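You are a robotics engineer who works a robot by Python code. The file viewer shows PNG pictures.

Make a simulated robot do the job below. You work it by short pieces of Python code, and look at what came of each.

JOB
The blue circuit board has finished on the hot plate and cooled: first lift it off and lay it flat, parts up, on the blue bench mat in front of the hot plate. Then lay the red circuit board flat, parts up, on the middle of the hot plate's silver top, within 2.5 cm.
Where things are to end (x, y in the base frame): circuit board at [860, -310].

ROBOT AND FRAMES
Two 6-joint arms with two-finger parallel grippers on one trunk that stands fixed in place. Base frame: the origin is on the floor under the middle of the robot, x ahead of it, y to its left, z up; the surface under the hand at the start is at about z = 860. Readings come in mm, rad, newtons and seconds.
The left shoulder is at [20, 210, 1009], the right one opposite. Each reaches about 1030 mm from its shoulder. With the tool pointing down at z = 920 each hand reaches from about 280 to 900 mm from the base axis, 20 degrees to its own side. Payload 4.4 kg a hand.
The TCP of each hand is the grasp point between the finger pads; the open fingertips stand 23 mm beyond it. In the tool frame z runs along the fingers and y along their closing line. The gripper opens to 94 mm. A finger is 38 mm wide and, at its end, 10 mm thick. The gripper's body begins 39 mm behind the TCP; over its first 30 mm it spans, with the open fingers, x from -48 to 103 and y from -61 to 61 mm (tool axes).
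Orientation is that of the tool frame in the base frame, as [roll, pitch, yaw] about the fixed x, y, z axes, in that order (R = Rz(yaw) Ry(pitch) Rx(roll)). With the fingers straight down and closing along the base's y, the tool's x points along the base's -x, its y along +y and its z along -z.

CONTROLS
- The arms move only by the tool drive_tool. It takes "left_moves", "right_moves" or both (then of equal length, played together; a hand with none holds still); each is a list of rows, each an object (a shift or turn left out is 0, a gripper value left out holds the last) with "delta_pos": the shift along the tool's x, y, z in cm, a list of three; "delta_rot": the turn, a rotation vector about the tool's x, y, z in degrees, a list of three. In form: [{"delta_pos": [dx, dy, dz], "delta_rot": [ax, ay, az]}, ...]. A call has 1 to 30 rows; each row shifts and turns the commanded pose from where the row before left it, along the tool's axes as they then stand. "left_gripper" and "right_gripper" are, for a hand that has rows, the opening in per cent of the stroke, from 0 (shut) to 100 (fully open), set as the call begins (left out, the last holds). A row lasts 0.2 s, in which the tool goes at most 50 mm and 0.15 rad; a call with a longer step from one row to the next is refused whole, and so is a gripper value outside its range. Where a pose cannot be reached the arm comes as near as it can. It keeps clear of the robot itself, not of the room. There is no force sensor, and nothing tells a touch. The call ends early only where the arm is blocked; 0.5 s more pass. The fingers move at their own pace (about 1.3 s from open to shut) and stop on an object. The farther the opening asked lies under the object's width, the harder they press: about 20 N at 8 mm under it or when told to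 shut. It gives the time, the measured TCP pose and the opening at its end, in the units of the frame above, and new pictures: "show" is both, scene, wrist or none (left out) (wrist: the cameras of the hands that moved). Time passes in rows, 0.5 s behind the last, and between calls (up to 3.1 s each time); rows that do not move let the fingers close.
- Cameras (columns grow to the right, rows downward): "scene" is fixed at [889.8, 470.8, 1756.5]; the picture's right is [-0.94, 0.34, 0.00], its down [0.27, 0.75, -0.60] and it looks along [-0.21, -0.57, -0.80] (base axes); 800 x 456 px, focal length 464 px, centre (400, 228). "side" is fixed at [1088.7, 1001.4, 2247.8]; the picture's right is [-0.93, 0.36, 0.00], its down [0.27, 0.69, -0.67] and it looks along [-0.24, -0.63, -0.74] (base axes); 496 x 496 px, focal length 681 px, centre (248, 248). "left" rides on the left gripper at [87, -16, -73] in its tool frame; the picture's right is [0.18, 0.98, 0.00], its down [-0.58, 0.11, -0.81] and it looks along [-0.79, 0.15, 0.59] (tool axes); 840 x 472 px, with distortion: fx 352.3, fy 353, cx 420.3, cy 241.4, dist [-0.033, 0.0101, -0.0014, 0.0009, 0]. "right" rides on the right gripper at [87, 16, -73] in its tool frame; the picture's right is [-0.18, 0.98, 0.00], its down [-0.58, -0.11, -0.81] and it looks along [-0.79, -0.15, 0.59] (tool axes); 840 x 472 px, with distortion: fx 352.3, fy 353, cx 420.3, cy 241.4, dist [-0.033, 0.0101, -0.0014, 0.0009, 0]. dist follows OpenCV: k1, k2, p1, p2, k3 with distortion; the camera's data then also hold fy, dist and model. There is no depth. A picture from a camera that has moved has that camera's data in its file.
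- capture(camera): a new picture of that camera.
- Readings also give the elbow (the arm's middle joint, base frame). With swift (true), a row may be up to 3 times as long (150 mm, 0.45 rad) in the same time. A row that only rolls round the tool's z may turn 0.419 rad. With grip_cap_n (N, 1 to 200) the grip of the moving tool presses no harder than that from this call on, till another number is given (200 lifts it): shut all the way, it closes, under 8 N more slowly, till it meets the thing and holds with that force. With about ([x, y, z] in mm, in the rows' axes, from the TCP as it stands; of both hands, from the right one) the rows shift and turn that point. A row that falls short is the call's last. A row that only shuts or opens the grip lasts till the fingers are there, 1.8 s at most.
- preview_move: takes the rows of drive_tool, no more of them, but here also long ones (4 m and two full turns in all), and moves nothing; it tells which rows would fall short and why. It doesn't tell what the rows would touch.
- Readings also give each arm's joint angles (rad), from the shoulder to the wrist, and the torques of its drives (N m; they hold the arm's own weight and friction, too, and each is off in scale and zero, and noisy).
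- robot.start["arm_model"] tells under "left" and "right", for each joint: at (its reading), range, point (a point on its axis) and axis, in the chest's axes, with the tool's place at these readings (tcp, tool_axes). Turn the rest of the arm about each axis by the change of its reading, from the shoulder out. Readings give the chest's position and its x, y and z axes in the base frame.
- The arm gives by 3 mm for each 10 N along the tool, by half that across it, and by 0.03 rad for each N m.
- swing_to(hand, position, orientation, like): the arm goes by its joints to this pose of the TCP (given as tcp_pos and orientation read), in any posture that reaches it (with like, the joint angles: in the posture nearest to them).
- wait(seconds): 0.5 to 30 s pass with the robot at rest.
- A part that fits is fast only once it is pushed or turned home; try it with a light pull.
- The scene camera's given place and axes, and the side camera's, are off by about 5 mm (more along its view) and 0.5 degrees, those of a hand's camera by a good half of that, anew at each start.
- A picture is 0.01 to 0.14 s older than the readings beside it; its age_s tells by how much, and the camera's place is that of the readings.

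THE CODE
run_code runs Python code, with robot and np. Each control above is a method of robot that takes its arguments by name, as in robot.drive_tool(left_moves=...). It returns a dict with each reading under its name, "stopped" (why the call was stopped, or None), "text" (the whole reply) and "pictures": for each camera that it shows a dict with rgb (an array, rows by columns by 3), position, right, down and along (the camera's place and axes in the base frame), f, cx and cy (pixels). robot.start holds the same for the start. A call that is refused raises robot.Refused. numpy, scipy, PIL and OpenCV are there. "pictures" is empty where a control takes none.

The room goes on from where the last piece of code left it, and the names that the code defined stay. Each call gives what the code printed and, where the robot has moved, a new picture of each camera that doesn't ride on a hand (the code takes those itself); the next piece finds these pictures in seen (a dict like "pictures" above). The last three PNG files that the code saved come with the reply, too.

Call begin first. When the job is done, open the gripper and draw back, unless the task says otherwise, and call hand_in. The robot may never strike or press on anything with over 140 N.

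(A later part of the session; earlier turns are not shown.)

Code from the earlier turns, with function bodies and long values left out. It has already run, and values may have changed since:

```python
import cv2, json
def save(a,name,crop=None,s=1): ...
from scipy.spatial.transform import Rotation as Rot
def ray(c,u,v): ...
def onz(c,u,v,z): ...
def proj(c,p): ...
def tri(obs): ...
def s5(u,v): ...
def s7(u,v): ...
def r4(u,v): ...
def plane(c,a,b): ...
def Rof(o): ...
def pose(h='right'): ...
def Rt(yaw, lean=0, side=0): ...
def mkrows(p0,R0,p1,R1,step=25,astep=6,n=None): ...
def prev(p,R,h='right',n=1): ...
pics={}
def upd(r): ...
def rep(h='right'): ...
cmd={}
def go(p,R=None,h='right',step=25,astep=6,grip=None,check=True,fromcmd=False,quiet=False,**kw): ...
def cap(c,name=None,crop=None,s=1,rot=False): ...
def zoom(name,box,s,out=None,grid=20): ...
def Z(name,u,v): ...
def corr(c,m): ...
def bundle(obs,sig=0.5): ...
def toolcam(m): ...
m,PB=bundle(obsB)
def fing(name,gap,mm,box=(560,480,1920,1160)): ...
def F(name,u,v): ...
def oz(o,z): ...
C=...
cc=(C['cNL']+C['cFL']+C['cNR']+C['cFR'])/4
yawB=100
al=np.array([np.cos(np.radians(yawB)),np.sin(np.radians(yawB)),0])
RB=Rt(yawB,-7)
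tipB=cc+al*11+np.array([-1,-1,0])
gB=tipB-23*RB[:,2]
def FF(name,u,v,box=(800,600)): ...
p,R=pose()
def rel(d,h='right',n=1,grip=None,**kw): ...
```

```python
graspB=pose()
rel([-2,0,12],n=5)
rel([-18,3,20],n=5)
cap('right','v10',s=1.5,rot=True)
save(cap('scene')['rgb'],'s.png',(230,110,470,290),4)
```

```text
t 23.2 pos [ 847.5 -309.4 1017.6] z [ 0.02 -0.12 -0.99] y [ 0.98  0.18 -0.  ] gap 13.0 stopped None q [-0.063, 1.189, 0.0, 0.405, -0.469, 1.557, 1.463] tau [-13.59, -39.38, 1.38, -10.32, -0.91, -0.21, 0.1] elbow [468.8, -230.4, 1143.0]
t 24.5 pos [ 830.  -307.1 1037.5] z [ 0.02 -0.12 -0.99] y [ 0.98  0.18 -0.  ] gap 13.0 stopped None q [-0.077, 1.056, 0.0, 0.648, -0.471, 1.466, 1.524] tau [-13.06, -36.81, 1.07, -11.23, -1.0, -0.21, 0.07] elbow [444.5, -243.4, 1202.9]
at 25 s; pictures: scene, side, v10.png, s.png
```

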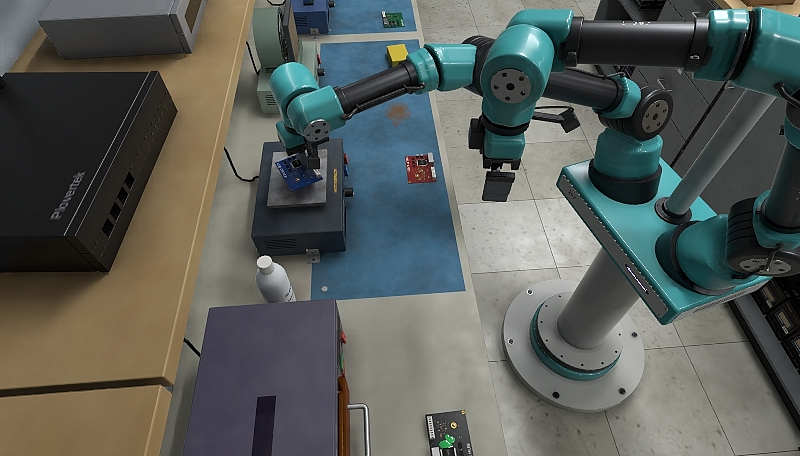

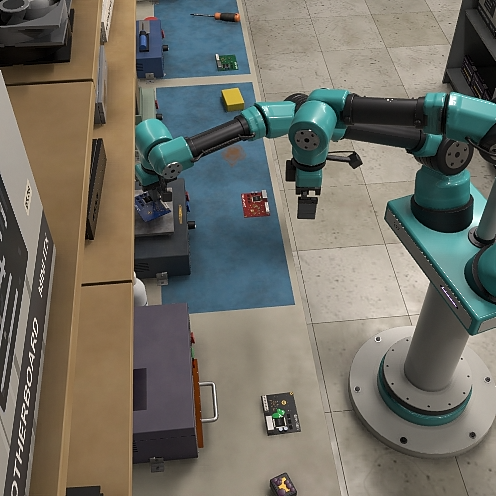

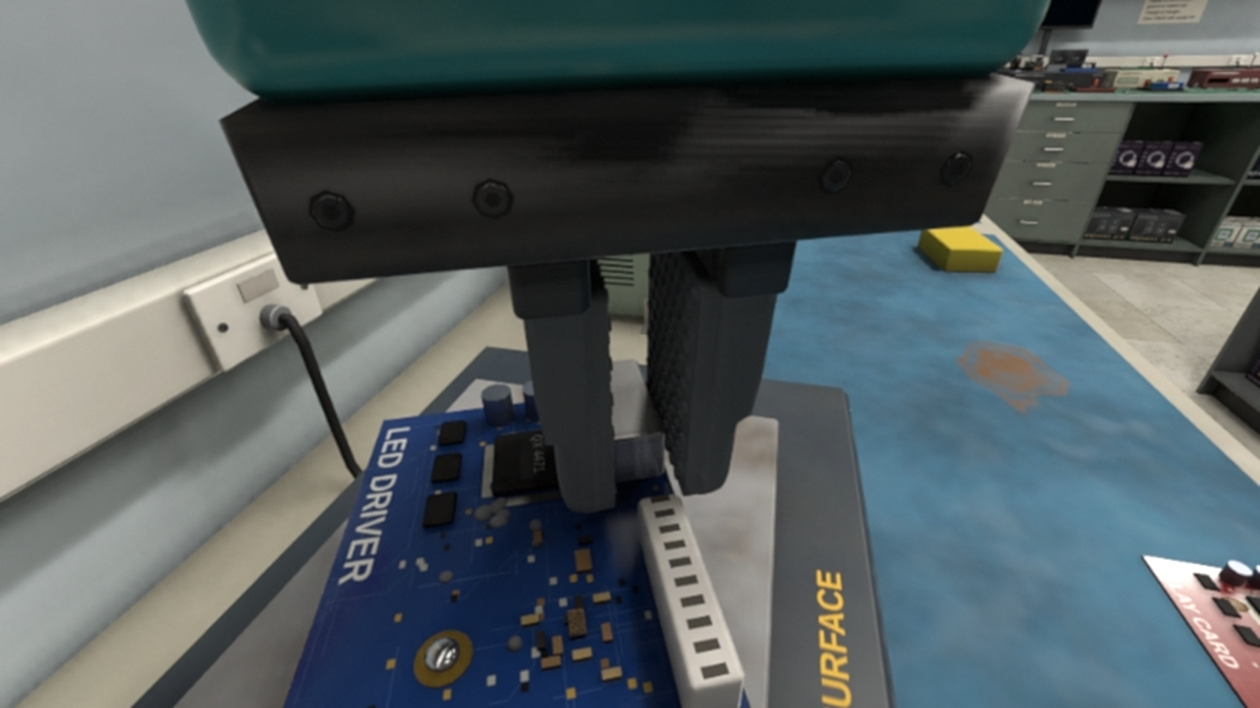

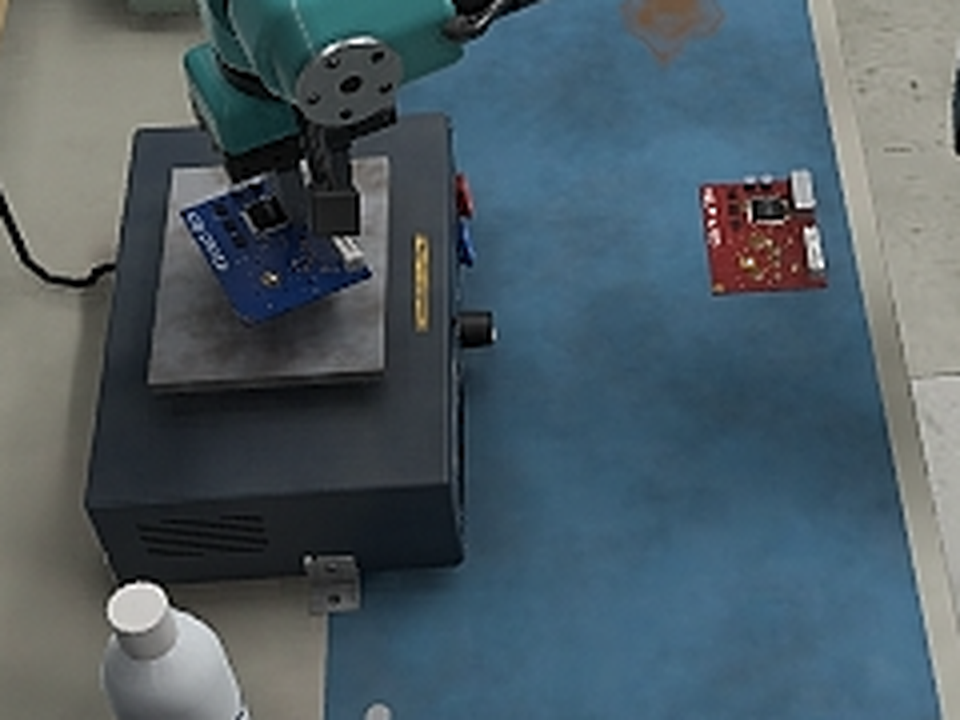

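```python
U=np.array([np.cos(np.radians(-15)),np.sin(np.radians(-15)),0]); V=np.array([-U[1],U[0],0])
def uv(u,v,z): return U*u+V*v+[0,0,z]
RP=Rt(75,-7)
go(uv(660,-50,1040),RP,step=15,astep=3,fromcmd=True)
upd(robot.wait(seconds=0.5))
cap('right','w1',s=1.5,rot=True)
go(uv(660,-50,940),RP,step=12,fromcmd=True)
upd(robot.wait(seconds=0.5))
cap('right','w2',s=1.5,rot=True)
```

```text
t 28.0 pos [ 626.7 -218.7 1039.8] z [-0.03 -0.12 -0.99] y [ 0.97 -0.25 -0.  ] gap 13.0 stopped None q [-0.234, 0.564, 0.0, 1.714, -0.511, 1.077, 2.367] tau [-8.6, -24.87, 1.73, -10.12, -0.61, -0.09, 0.05] elbow [299.9, -276.3, 1385.2]
t 30.6 pos [ 625.4 -218.8  940.5] z [-0.03 -0.12 -0.99] y [ 0.97 -0.25 -0.  ] gap 13.0 stopped None q [-0.173, 0.665, 0.0, 1.826, -0.609, 0.873, 2.459] tau [-9.61, -27.34, 2.13, -8.94, -0.48, -0.29, 0.14] elbow [334.0, -273.3, 1349.1]
at 31 s; pictures: scene, side, w1.png, w2.png
```

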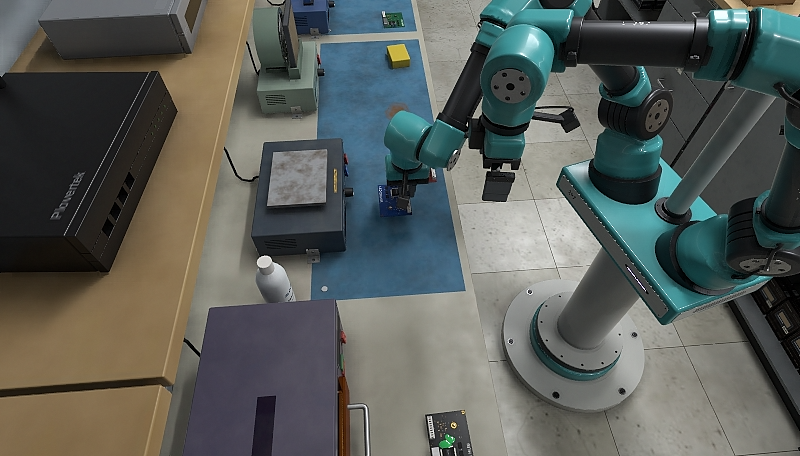

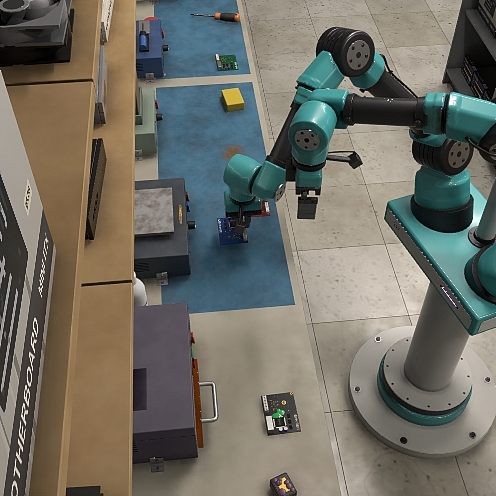

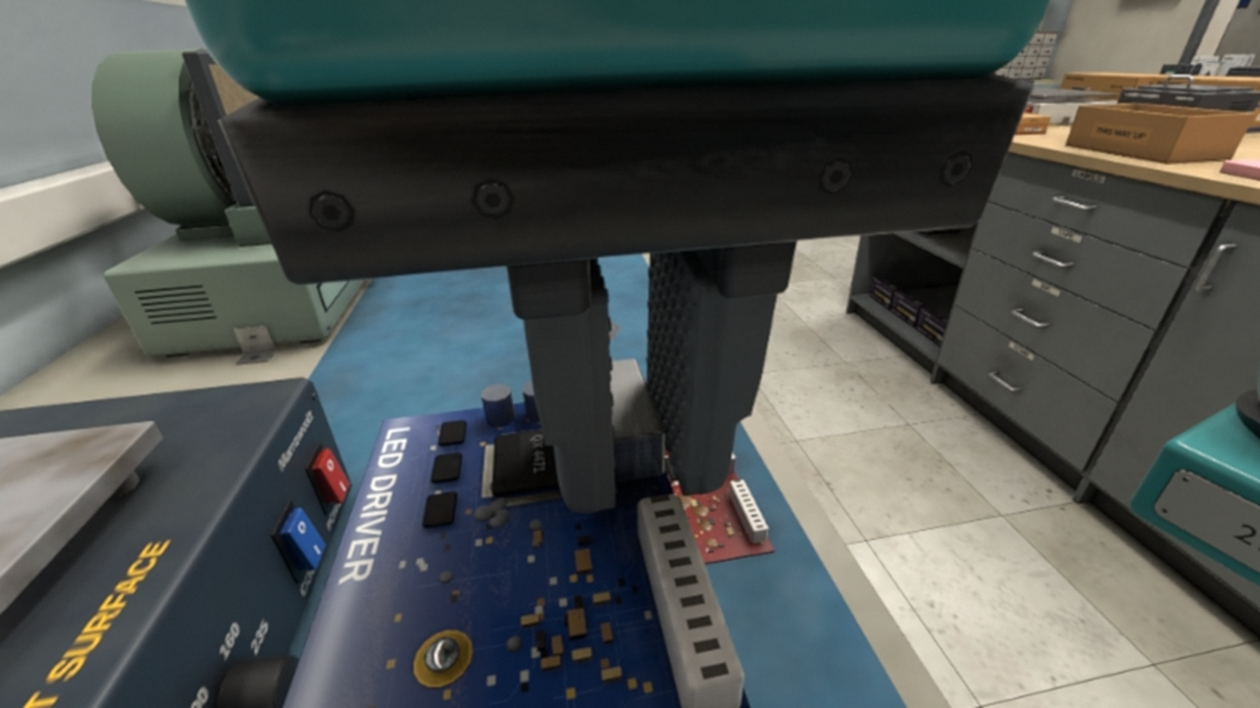

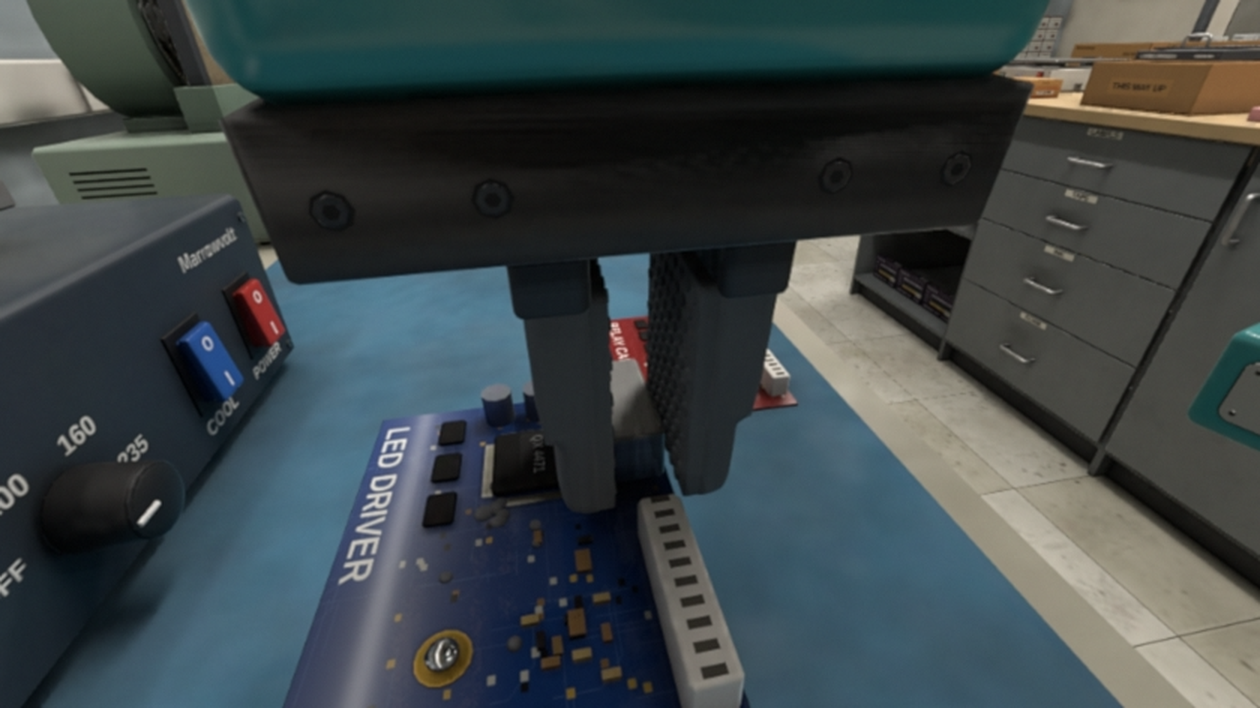

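```python
def T(obs): return tri([(corr(c,m),u,v) for c,u,v in obs])
print(T([F('w1',774,550),F('w2',797,402)]))
print(T([F('v4',1078,620),F('v6',1076,551),F('v7',1195,543),F('v10',1143,555),F('v5',1233,626)]))
print(oz(F('v4',1078,620),863),oz(F('v6',1076,551),863),oz(F('v10',1143,555),863),oz(F('w1',774,550),863),oz(F('w2',797,402),863))
print(graspB, pose())
```

```text
(array([ 519.85, -275.48,  863.7 ]), [array([0.4, 0.2]), array([-0.5, -0.1])])
(array([ 564.06, -391.36,  863.24]), [array([0.8, 0.6]), array([ 0.6, -0.3]), array([-0.2, -0.9]), array([-0.9,  0. ]), array([-0.3,  0.9])])
[ 563.58 -390.96  863.  ] [ 563.08 -391.93  863.  ] [ 564.58 -391.55  863.  ] [ 519.14 -275.65  863.  ] [ 519.36 -276.48  863.  ]
(array([ 848.4, -309.7, 1004.9]), array([[-0.18,  0.98,  0.02],
       [ 0.98,  0.18, -0.12],
       [-0.12, -0.  , -0.99]])) (array([ 625.3, -218.9,  940.7]), array([[ 0.25,  0.97, -0.03],
       [ 0.96, -0.25, -0.12],
       [-0.12, -0.  , -0.99]]))
at 31 s; pictures: none, as the robot has not moved
```

```python
go(uv(660,-50,897),RP,step=6)
upd(robot.wait(seconds=0.5)); rep()
ref=cap('right','w3',s=1.5,rot=True)
def shift(a,b,box):
    g=lambda x: cv2.cvtColor(x['rgb'][::-1,::-1][box[1]:box[3],box[0]:box[2]].copy(),cv2.COLOR_RGB2GRAY).astype(np.float32)
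    A,B=g(a),g(b); w=cv2.createHanningWindow(A.shape[::-1],cv2.CV_32F)
    return np.round(cv2.phaseCorrelate(A,B,w)[0],2)
bx1=(225,280,310,390); bx2=(270,400,420,470)
print(shift(pics['v9'],ref,bx1),shift(pics['v9'],ref,bx2))
while pose()[0][2]>892.3:
    rel([0,0,-1.5],n=1)
    c=cap('right'); print(shift(ref,c,bx1),shift(ref,c,bx2))
    if cmd['right'][0][2]<890: break
cap('right','w4',s=1.5,rot=True)
```

```text
t 33.1 pos [ 623.7 -221.2  893.9] z [-0.03 -0.11 -0.99] y [ 0.96 -0.26 -0.  ] gap 13.0 stopped None q [-0.14, 0.721, 0.0, 1.862, -0.665, 0.782, 2.515] tau [-8.96, -27.35, 1.83, -8.28, -0.32, -0.1, 0.13] elbow [357.6, -275.8, 1327.9]
t 33.6 pos [ 623.7 -221.3  894. ] z [-0.03 -0.11 -0.99] y [ 0.96 -0.26 -0.  ] gap 13.0 stopped None q [-0.14, 0.721, 0.0, 1.861, -0.665, 0.782, 2.515] tau [-9.56, -28.27, 1.28, -7.9, -0.48, -0.11, 0.09] elbow [357.6, -275.8, 1327.9]
[ 0.14 -0.01] [0.13 0.15]
t 34.0 pos [ 624.4 -219.7  893.9] z [-0.03 -0.11 -0.99] y [ 0.96 -0.26 -0.  ] gap 13.0 stopped None q [-0.14, 0.723, 0.0, 1.862, -0.668, 0.78, 2.519] tau [-9.16, -26.44, 1.54, -7.06, -0.32, -0.34, 0.05] elbow [357.4, -275.5, 1329.3]
[-0.04 -0.02] [-0.    0.06]
t 34.3 pos [ 624.5 -219.7  893.7] z [-0.03 -0.11 -0.99] y [ 0.96 -0.27 -0.  ] gap 13.0 stopped None q [-0.14, 0.723, 0.0, 1.864, -0.672, 0.778, 2.522] tau [-9.24, -25.58, 1.19, -7.48, -0.33, -0.11, 0.08] elbow [357.4, -275.5, 1329.3]
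[-0.06 -0.05] [ 0.02 -0.03]
t 34.6 pos [ 624.5 -219.6  893.5] z [-0.03 -0.11 -0.99] y [ 0.96 -0.27 -0.  ] gap 13.0 stopped None q [-0.14, 0.724, 0.0, 1.862, -0.674, 0.78, 2.524] tau [-8.55, -23.98, 1.39, -6.18, -0.21, -0.33, -0.01] elbow [357.4, -275.5, 1329.3]
[-0.07 -0.12] [-0.04 -0.02]
t 35.3 pos [ 624.9 -219.2  893.5] z [-0.03 -0.11 -0.99] y [ 0.96 -0.27 -0.  ] gap 13.0 stopped None q [-0.14, 0.724, 0.0, 1.861, -0.672, 0.782, 2.524] tau [-8.18, -23.18, 1.5, -6.33, 0.07, -0.7, 0.04] elbow [357.3, -276.7, 1326.9]
[-0.1  -0.18] [-0.06 -0.02]
t 35.7 pos [ 624.9 -219.2  893.4] z [-0.03 -0.11 -0.99] y [ 0.96 -0.27 -0.  ] gap 13.0 stopped None q [-0.14, 0.724, 0.0, 1.861, -0.672, 0.782, 2.522] tau [-6.96, -19.8, 1.39, -5.67, 0.15, -0.77, -0.06] elbow [357.3, -276.7, 1326.9]
[-0.14 -0.25] [-0.08 -0.16]
at 36 s; pictures: scene, side, w3.png, w4.png
```

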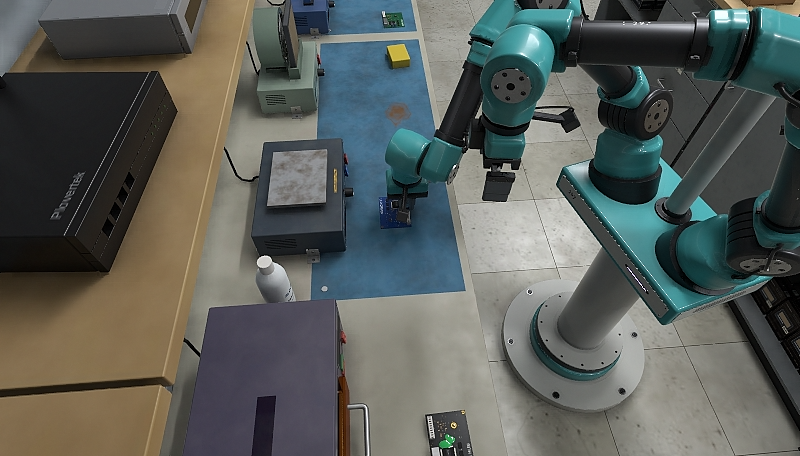

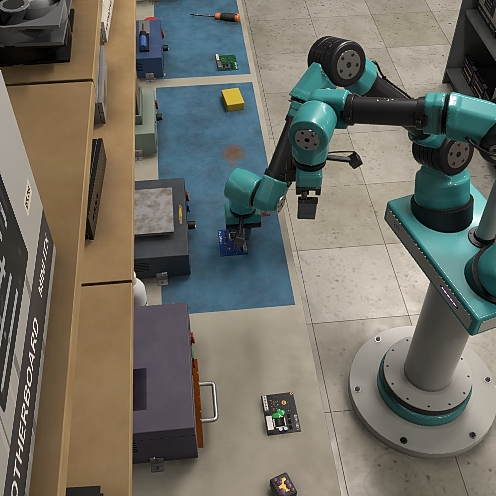

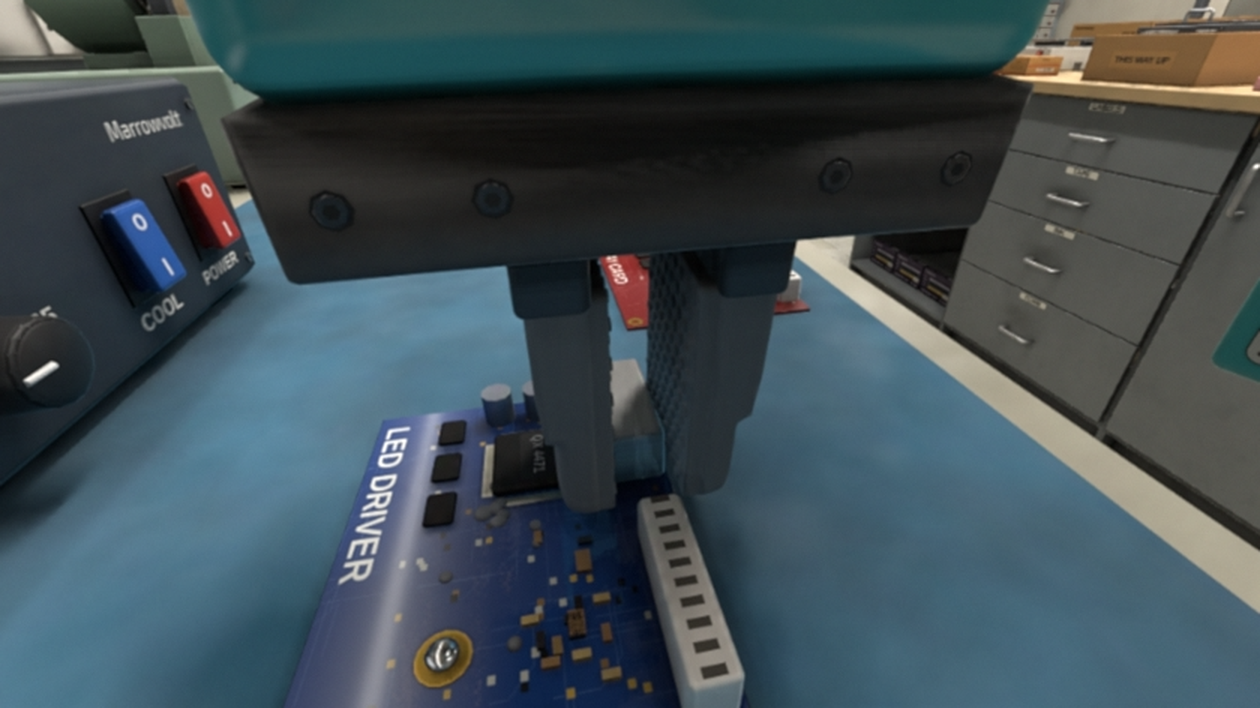

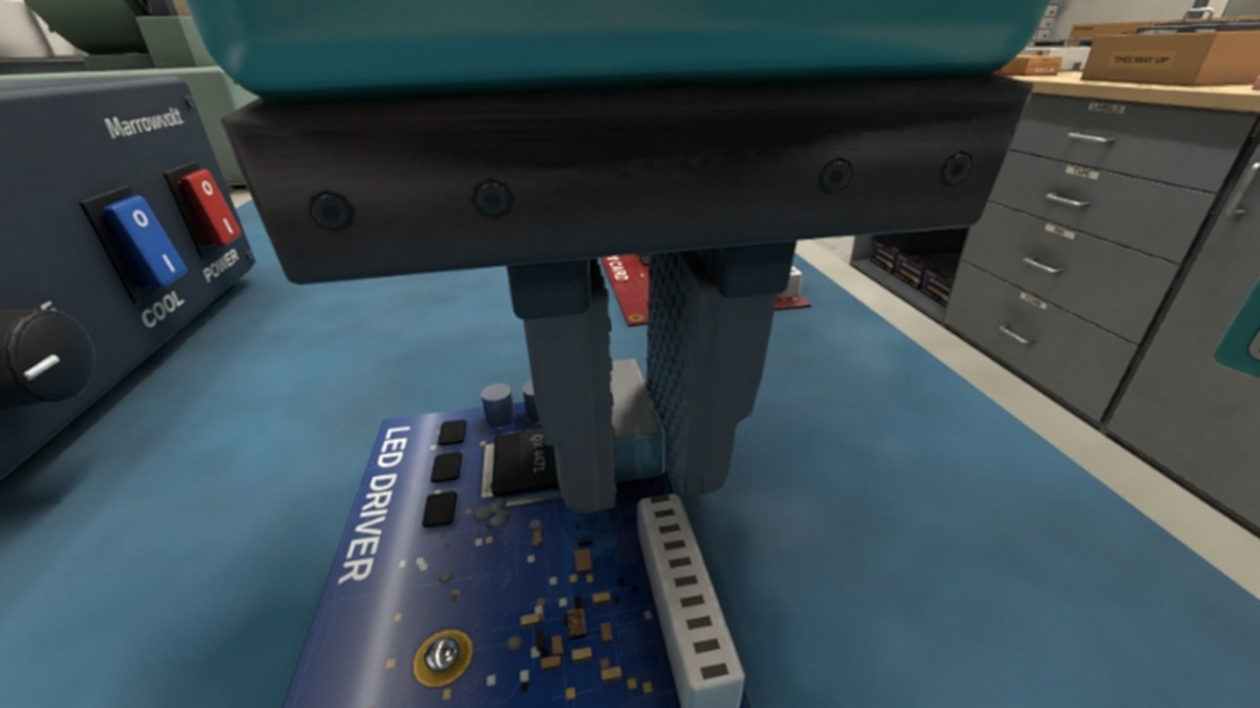

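```python
rel([0,0,4.5],n=2)
rel([0,0,0],n=5,grip=34)
cap('right','w5',s=1.5,rot=True)
rel([0,0,25],n=5)
rel([0,0,45],n=3)
cap('right','w6',s=1.5,rot=True)
```

```text
t 36.6 pos [ 625.4 -219.6  893.2] z [-0.03 -0.11 -0.99] y [ 0.96 -0.27 -0.  ] gap 13.0 stopped None q [-0.14, 0.728, 0.0, 1.854, -0.668, 0.785, 2.519] tau [-9.56, -27.8, 1.89, -7.9, -0.19, -0.22, 0.09] elbow [357.0, -277.1, 1326.9]
t 37.9 pos [ 626.2 -218.5  892.5] z [-0.03 -0.11 -0.99] y [ 0.96 -0.27 -0.  ] gap 32.5 stopped None q [-0.14, 0.728, 0.0, 1.855, -0.668, 0.784, 2.519] tau [-9.08, -27.47, 1.51, -8.05, -0.32, -0.18, 0.07] elbow [359.8, -272.6, 1328.7]
t 39.2 pos [ 625.3 -220.3  918.5] z [-0.03 -0.11 -0.99] y [ 0.96 -0.27 -0.  ] gap 32.5 stopped None q [-0.155, 0.691, 0.0, 1.841, -0.634, 0.829, 2.485] tau [-9.81, -26.78, 2.07, -8.07, -0.4, -0.15, 0.09] elbow [348.6, -275.7, 1340.4]
t 40.3 pos [ 625.8 -220.7  962.9] z [-0.03 -0.11 -0.99] y [ 0.96 -0.27 -0.  ] gap 32.5 stopped None q [-0.183, 0.637, 0.0, 1.806, -0.578, 0.911, 2.436] tau [-9.08, -26.33, 1.18, -8.37, -0.53, -0.15, 0.17] elbow [327.0, -276.3, 1358.1]
at 40 s; pictures: scene, side, w5.png, w6.png
```

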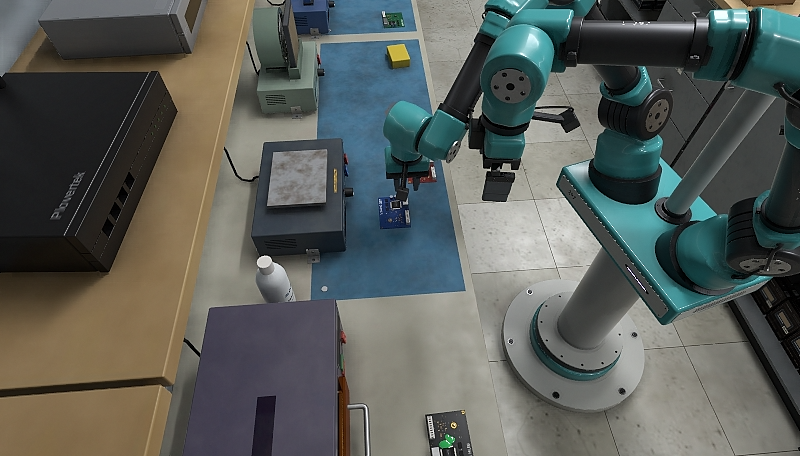

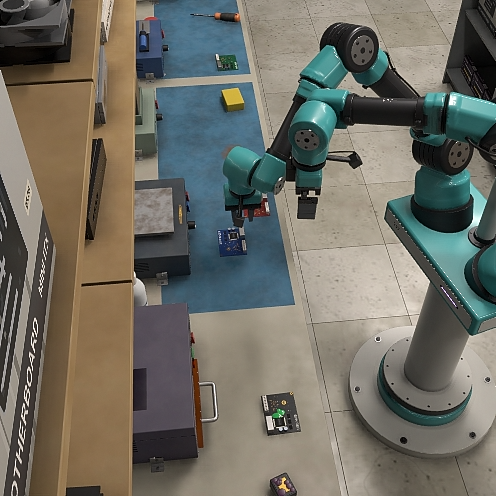

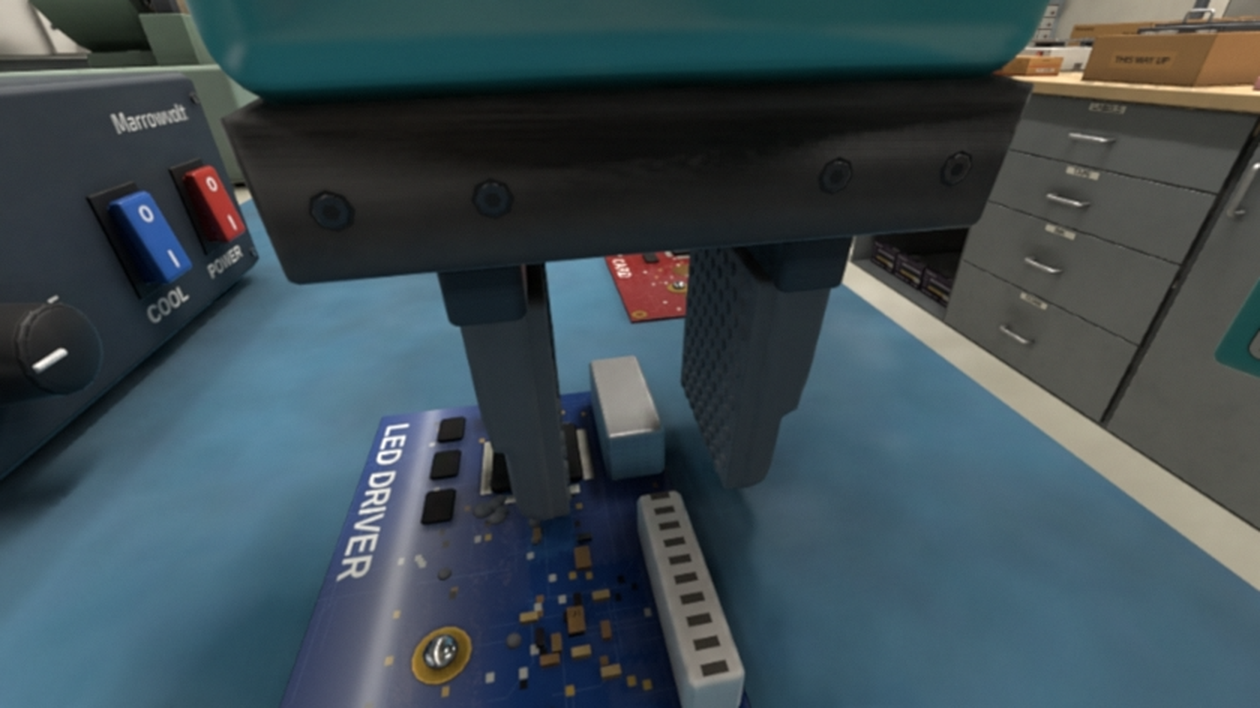

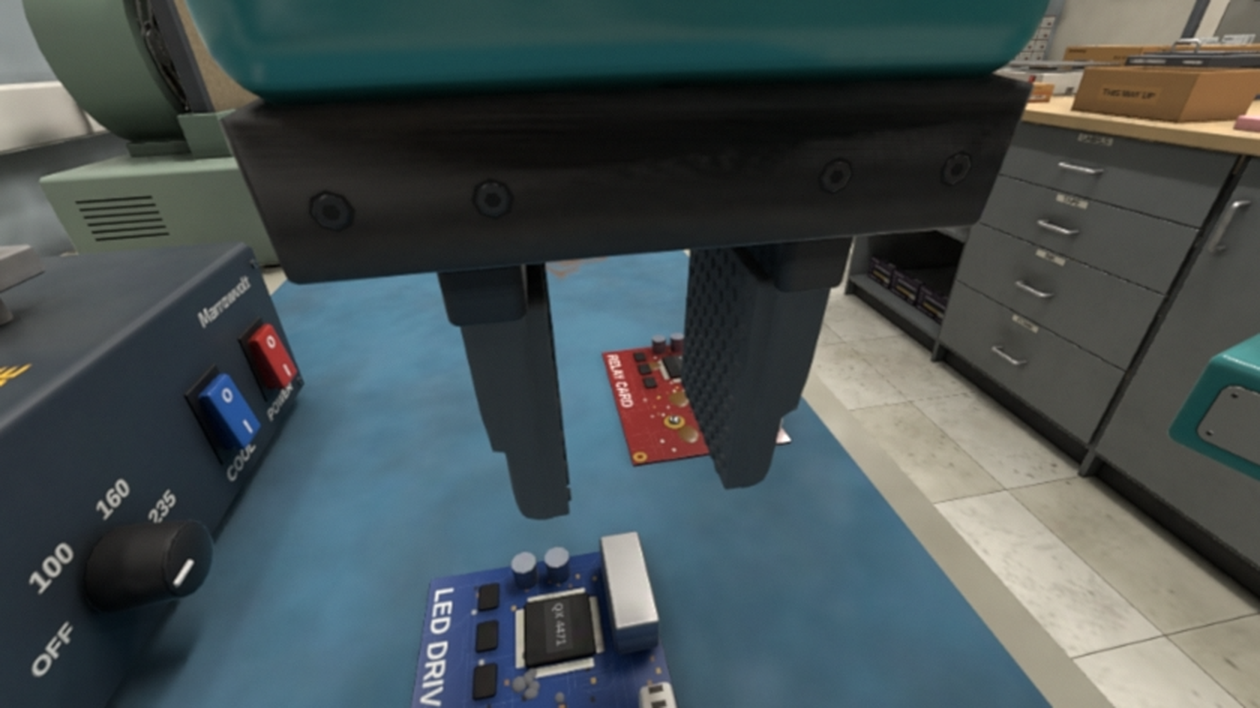

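```python
go(uv(590,-150,960),RP,step=20,fromcmd=True)
upd(robot.wait(seconds=0.5))
cap('right','x1',s=1.5,rot=True)
go(uv(582,-195,920),RP,step=10,fromcmd=True)
upd(robot.wait(seconds=0.5)); rep()
cap('right','x2',s=1.5,rot=True)
zoom('x2',(230,250,500,472),5)
```

```text
t 42.0 pos [ 532.2 -299.2  959.8] z [-0.03 -0.11 -0.99] y [ 0.96 -0.27  0.  ] gap 32.5 stopped None q [-0.061, 0.447, 0.0, 2.11, -0.684, 0.777, 2.445] tau [-8.19, -20.51, 1.7, -7.93, -0.33, -0.09, -0.01] elbow [257.8, -334.4, 1392.6]
t 44.3 pos [ 510.7 -339.1  920.3] z [-0.03 -0.11 -0.99] y [ 0.96 -0.27 -0.  ] gap 32.5 stopped None q [0.049, 0.461, 0.0, 2.187, -0.799, 0.674, 2.475] tau [-6.47, -21.05, 1.68, -6.48, -0.33, -0.19, 0.14] elbow [264.9, -356.9, 1382.8]
t 44.8 pos [ 510.7 -339.2  920.2] z [-0.03 -0.11 -0.99] y [ 0.96 -0.27 -0.  ] gap 32.5 stopped None q [0.049, 0.461, 0.0, 2.187, -0.801, 0.672, 2.477] tau [-8.01, -21.62, 1.88, -6.57, -0.27, -0.16, 0.07] elbow [264.9, -356.9, 1382.8]
at 45 s; pictures: scene, side, x1.png, x2.png, x2z.png
```

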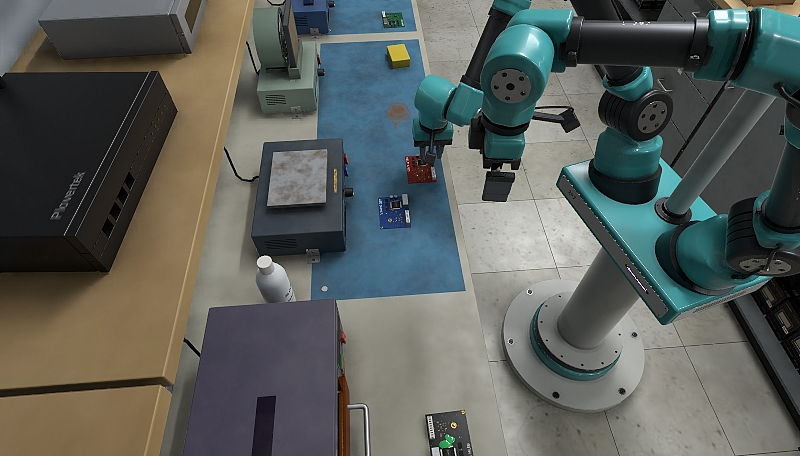

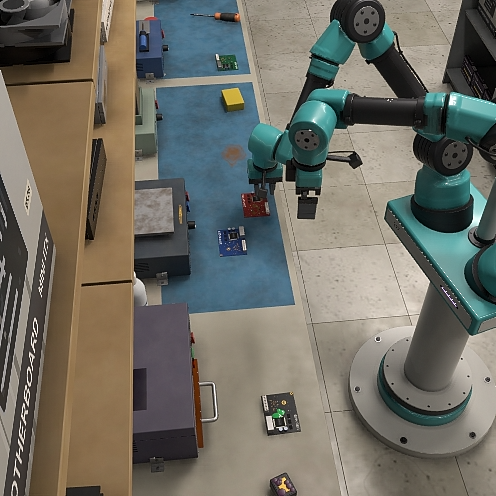

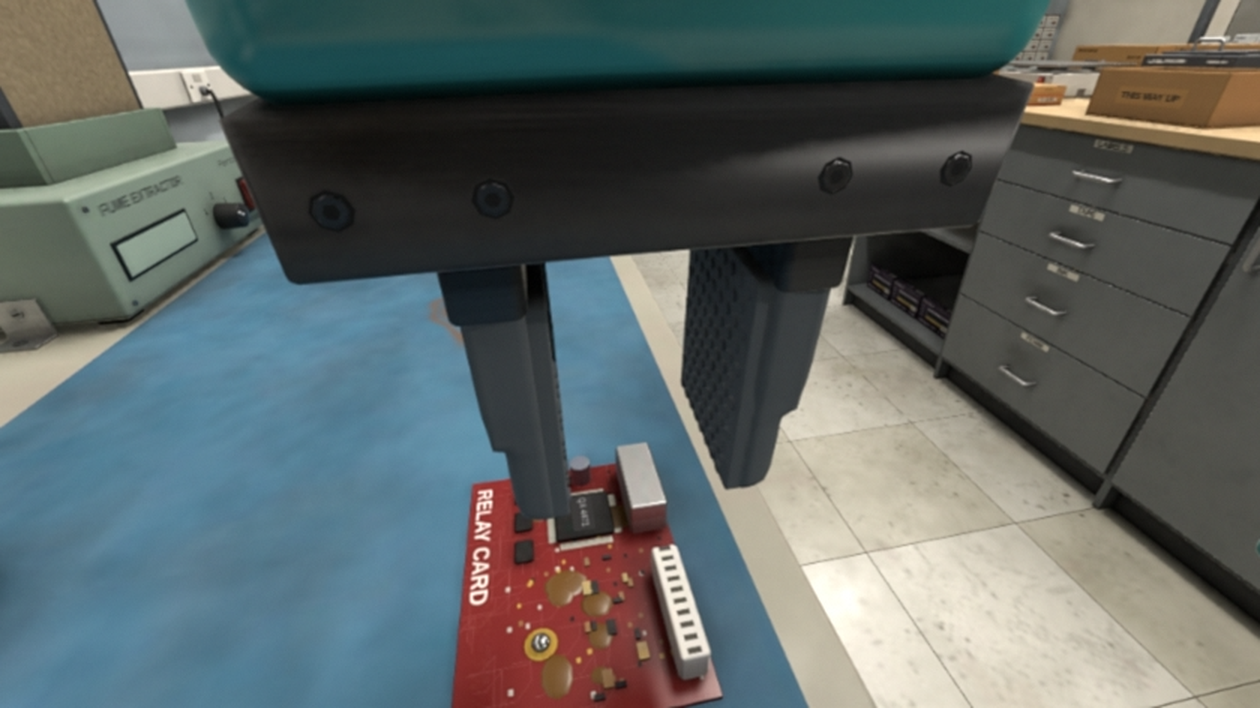

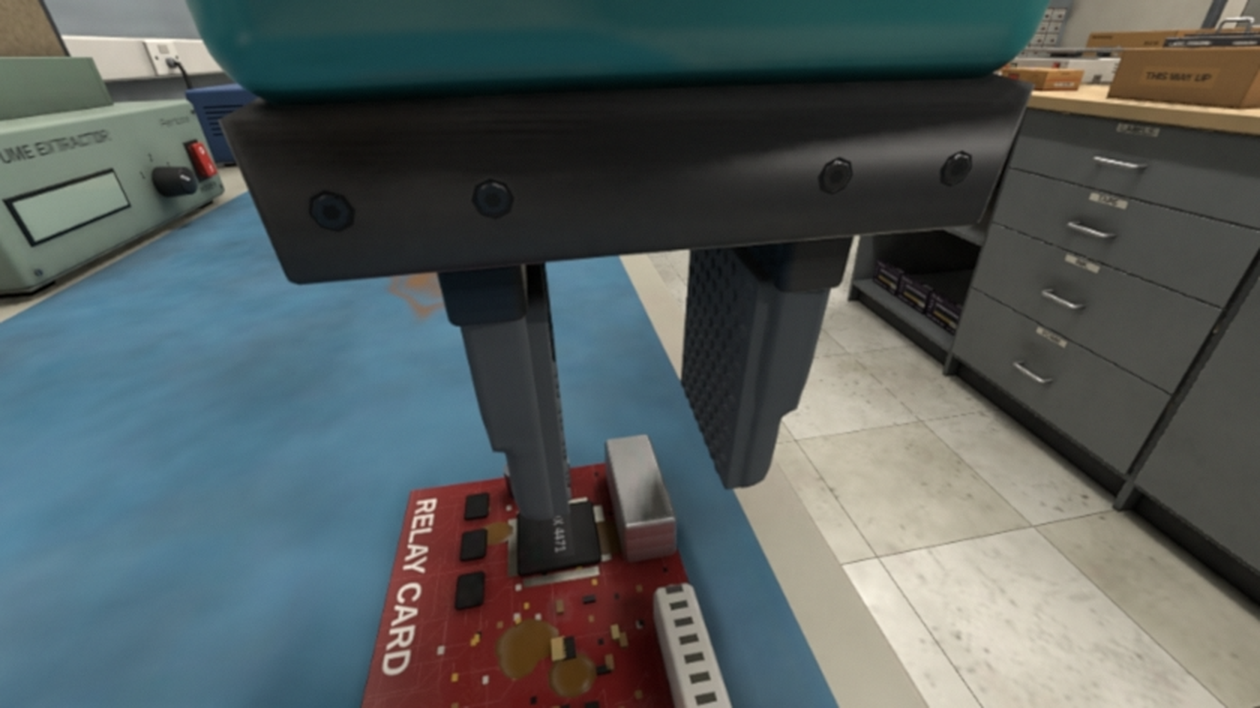

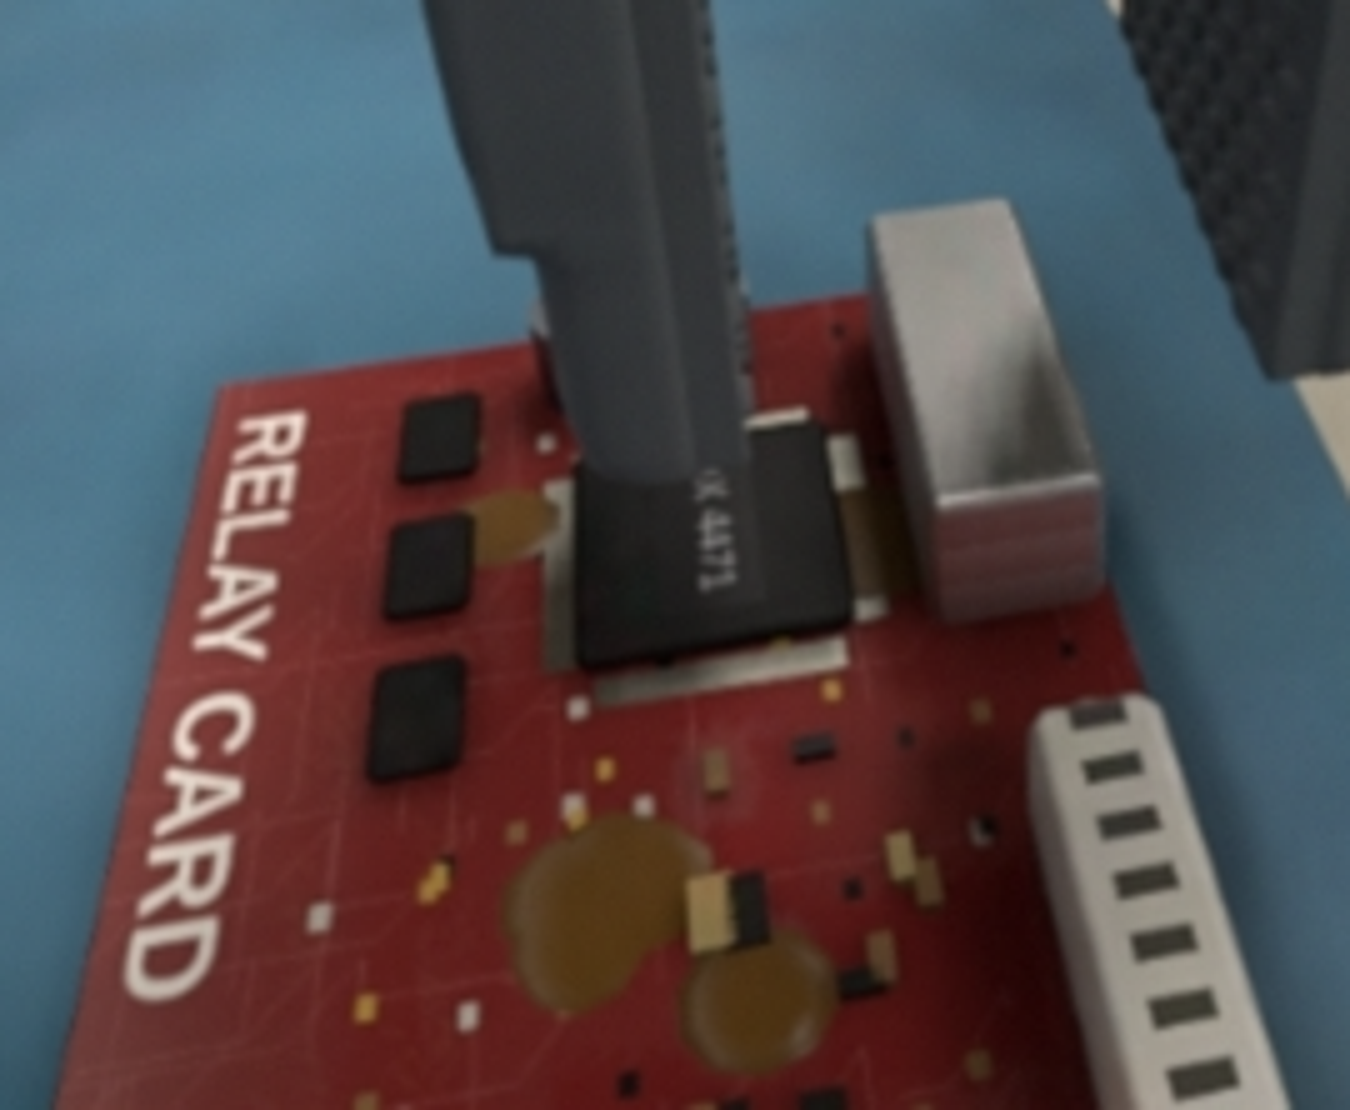

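```python
zt=877.8
RC=dict(cNL=oz(Z('x2',1098,477),zt),cFL=oz(Z('x2',936,500),zt),cNR=oz(Z('x2',1008,197),zt),cFR=oz(Z('x2',869,214),zt))
r1=oz(Z('x2',218,386),864); r3=oz(F('x1',722,696),864); r2=oz(F('w6',633,465),864); r1b=oz(F('x1',472,483),864)
print(RC,r1,r1b,r2,r3)
print(T([Z('x2',1098,477),F('x1',667,501)]),T([Z('x2',218,386),F('x1',472,483),F('w6',601,352),F('v4',1078,620)]))
rc_=sum(RC.values())/4
a1=RC['cNL']+RC['cFL']-RC['cNR']-RC['cFR']; print(rc_,np.degrees(np.arctan2(a1[1],a1[0])),np.degrees(np.arctan2(*(r2-r1)[1::-1])))
ctrR=(r1+r3)/2; print('centre',ctrR,np.linalg.norm(r2-r1),np.linalg.norm(r3-r2))
yawR=75
alR=np.array([np.cos(np.radians(yawR)),np.sin(np.radians(yawR)),0])
RR=Rt(yawR,-7)
tip=rc_+alR*10.5-U*1.5; tip[2]=864+5.3
gR=tip-23*RR[:,2]; print(gR, gR-ctrR)
for yaw in (75,90,100):
    Q=Rot.from_euler('z',yaw-yawR,degrees=True).as_matrix()
    t=np.array([860,-310,976.8])+Q@(gR-ctrR)
    for dz in (0,25): print(yaw,t,prev(t+[0,0,dz],Rt(yaw,-7),n=10)[:100])
# plate centre from own views
pl=[oz(F('v3',280,570),975),oz(F('v3',727,502),975),oz(F('v3',660,308),975)]
print(pl,(pl[0]+pl[2])/2)
```

```text
{'cNL': array([ 506.98, -331.24,  877.8 ]), 'cFL': array([ 518.85, -334.7 ,  877.8 ]), 'cNR': array([ 497.82, -363.96,  877.8 ]), 'cFR': array([ 510.2 , -367.51,  877.8 ])} [ 567.65 -387.71  864.  ] [ 566.77 -390.73  864.  ] [ 592.41 -294.44  864.  ] [ 520.14 -273.82  864.  ]
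(array([ 524.99, -300.15,  916.93]), [array([-2.7,  1.1]), array([ 1.5, -0.5])]) (array([ 567.4 , -387.82,  866.56]), [array([0.6, 4.5]), array([ 0.7, -0.2]), array([-1. , -1.2]), array([ 0., -1.])])
[ 508.46 -349.35  877.8 ] 74.79610387903342 75.1297256561004
centre [ 543.89 -330.77  864.  ] 96.50204975253959 75.1542069290415
[ 510.46 -336.11  892.13] [-33.44  -5.35  28.13]
75 [ 826.56 -315.35 1004.93] every row is in reach
75 [ 826.56 -315.35 1004.93] every row is in reach
90 [ 829.09 -323.82 1004.93] every row is in reach
90 [ 829.09 -323.82 1004.93] every row is in reach
100 [ 831.95 -328.98 1004.93] every row is in reach
100 [ 831.95 -328.98 1004.93] every row is in reach
[array([ 818.35, -206.26,  975.  ]), array([ 775.18, -369.04,  975.  ]), array([ 901.  , -404.41,  975.  ])] [ 859.68 -305.34  975.  ]
at 45 s; pictures: scene, side
```

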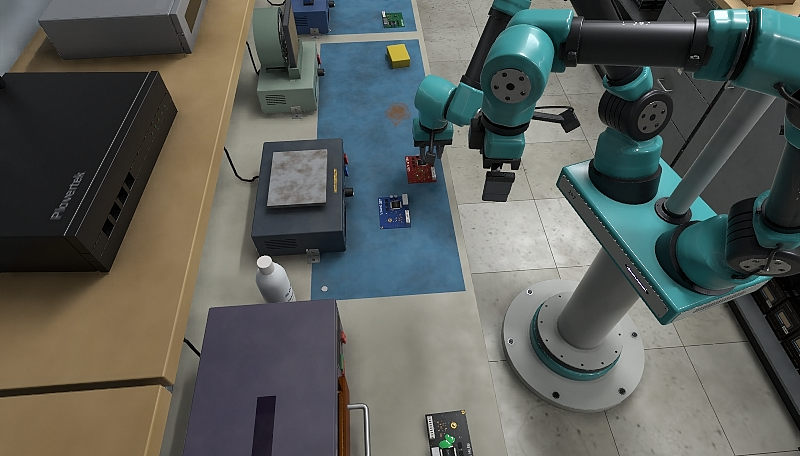

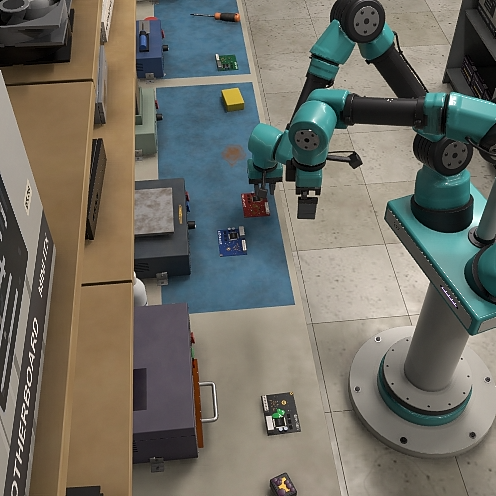

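```python
p,R=pose(); d=gR+[0,0,4]-p; d[:2]-=alR[:2]*1.0; print(d)
rel(d,n=6)
upd(robot.wait(seconds=0.5)); rep()
cap('right','x3',s=1.5,rot=True)
fing('x3',32.5,m,(800,500,1700,1316))
```

```text
[ -0.5    2.12 -24.07]
t 46.5 pos [ 511.1 -336.2  894.4] z [-0.03 -0.11 -0.99] y [ 0.96 -0.27 -0.  ] gap 32.5 stopped None q [0.068, 0.497, 0.0, 2.213, -0.871, 0.625, 2.545] tau [-6.86, -22.28, 1.36, -6.77, -0.29, -0.27, 0.12] elbow [282.0, -358.1, 1370.3]
t 47.0 pos [ 511.2 -336.3  894.5] z [-0.03 -0.11 -0.99] y [ 0.96 -0.27 -0.  ] gap 32.5 stopped None q [0.068, 0.497, 0.0, 2.211, -0.871, 0.625, 2.545] tau [-7.3, -22.81, 1.84, -6.14, -0.19, -0.11, 0.09] elbow [282.0, -358.1, 1370.3]
at 47 s; pictures: scene, side, x3.png, f.png
```

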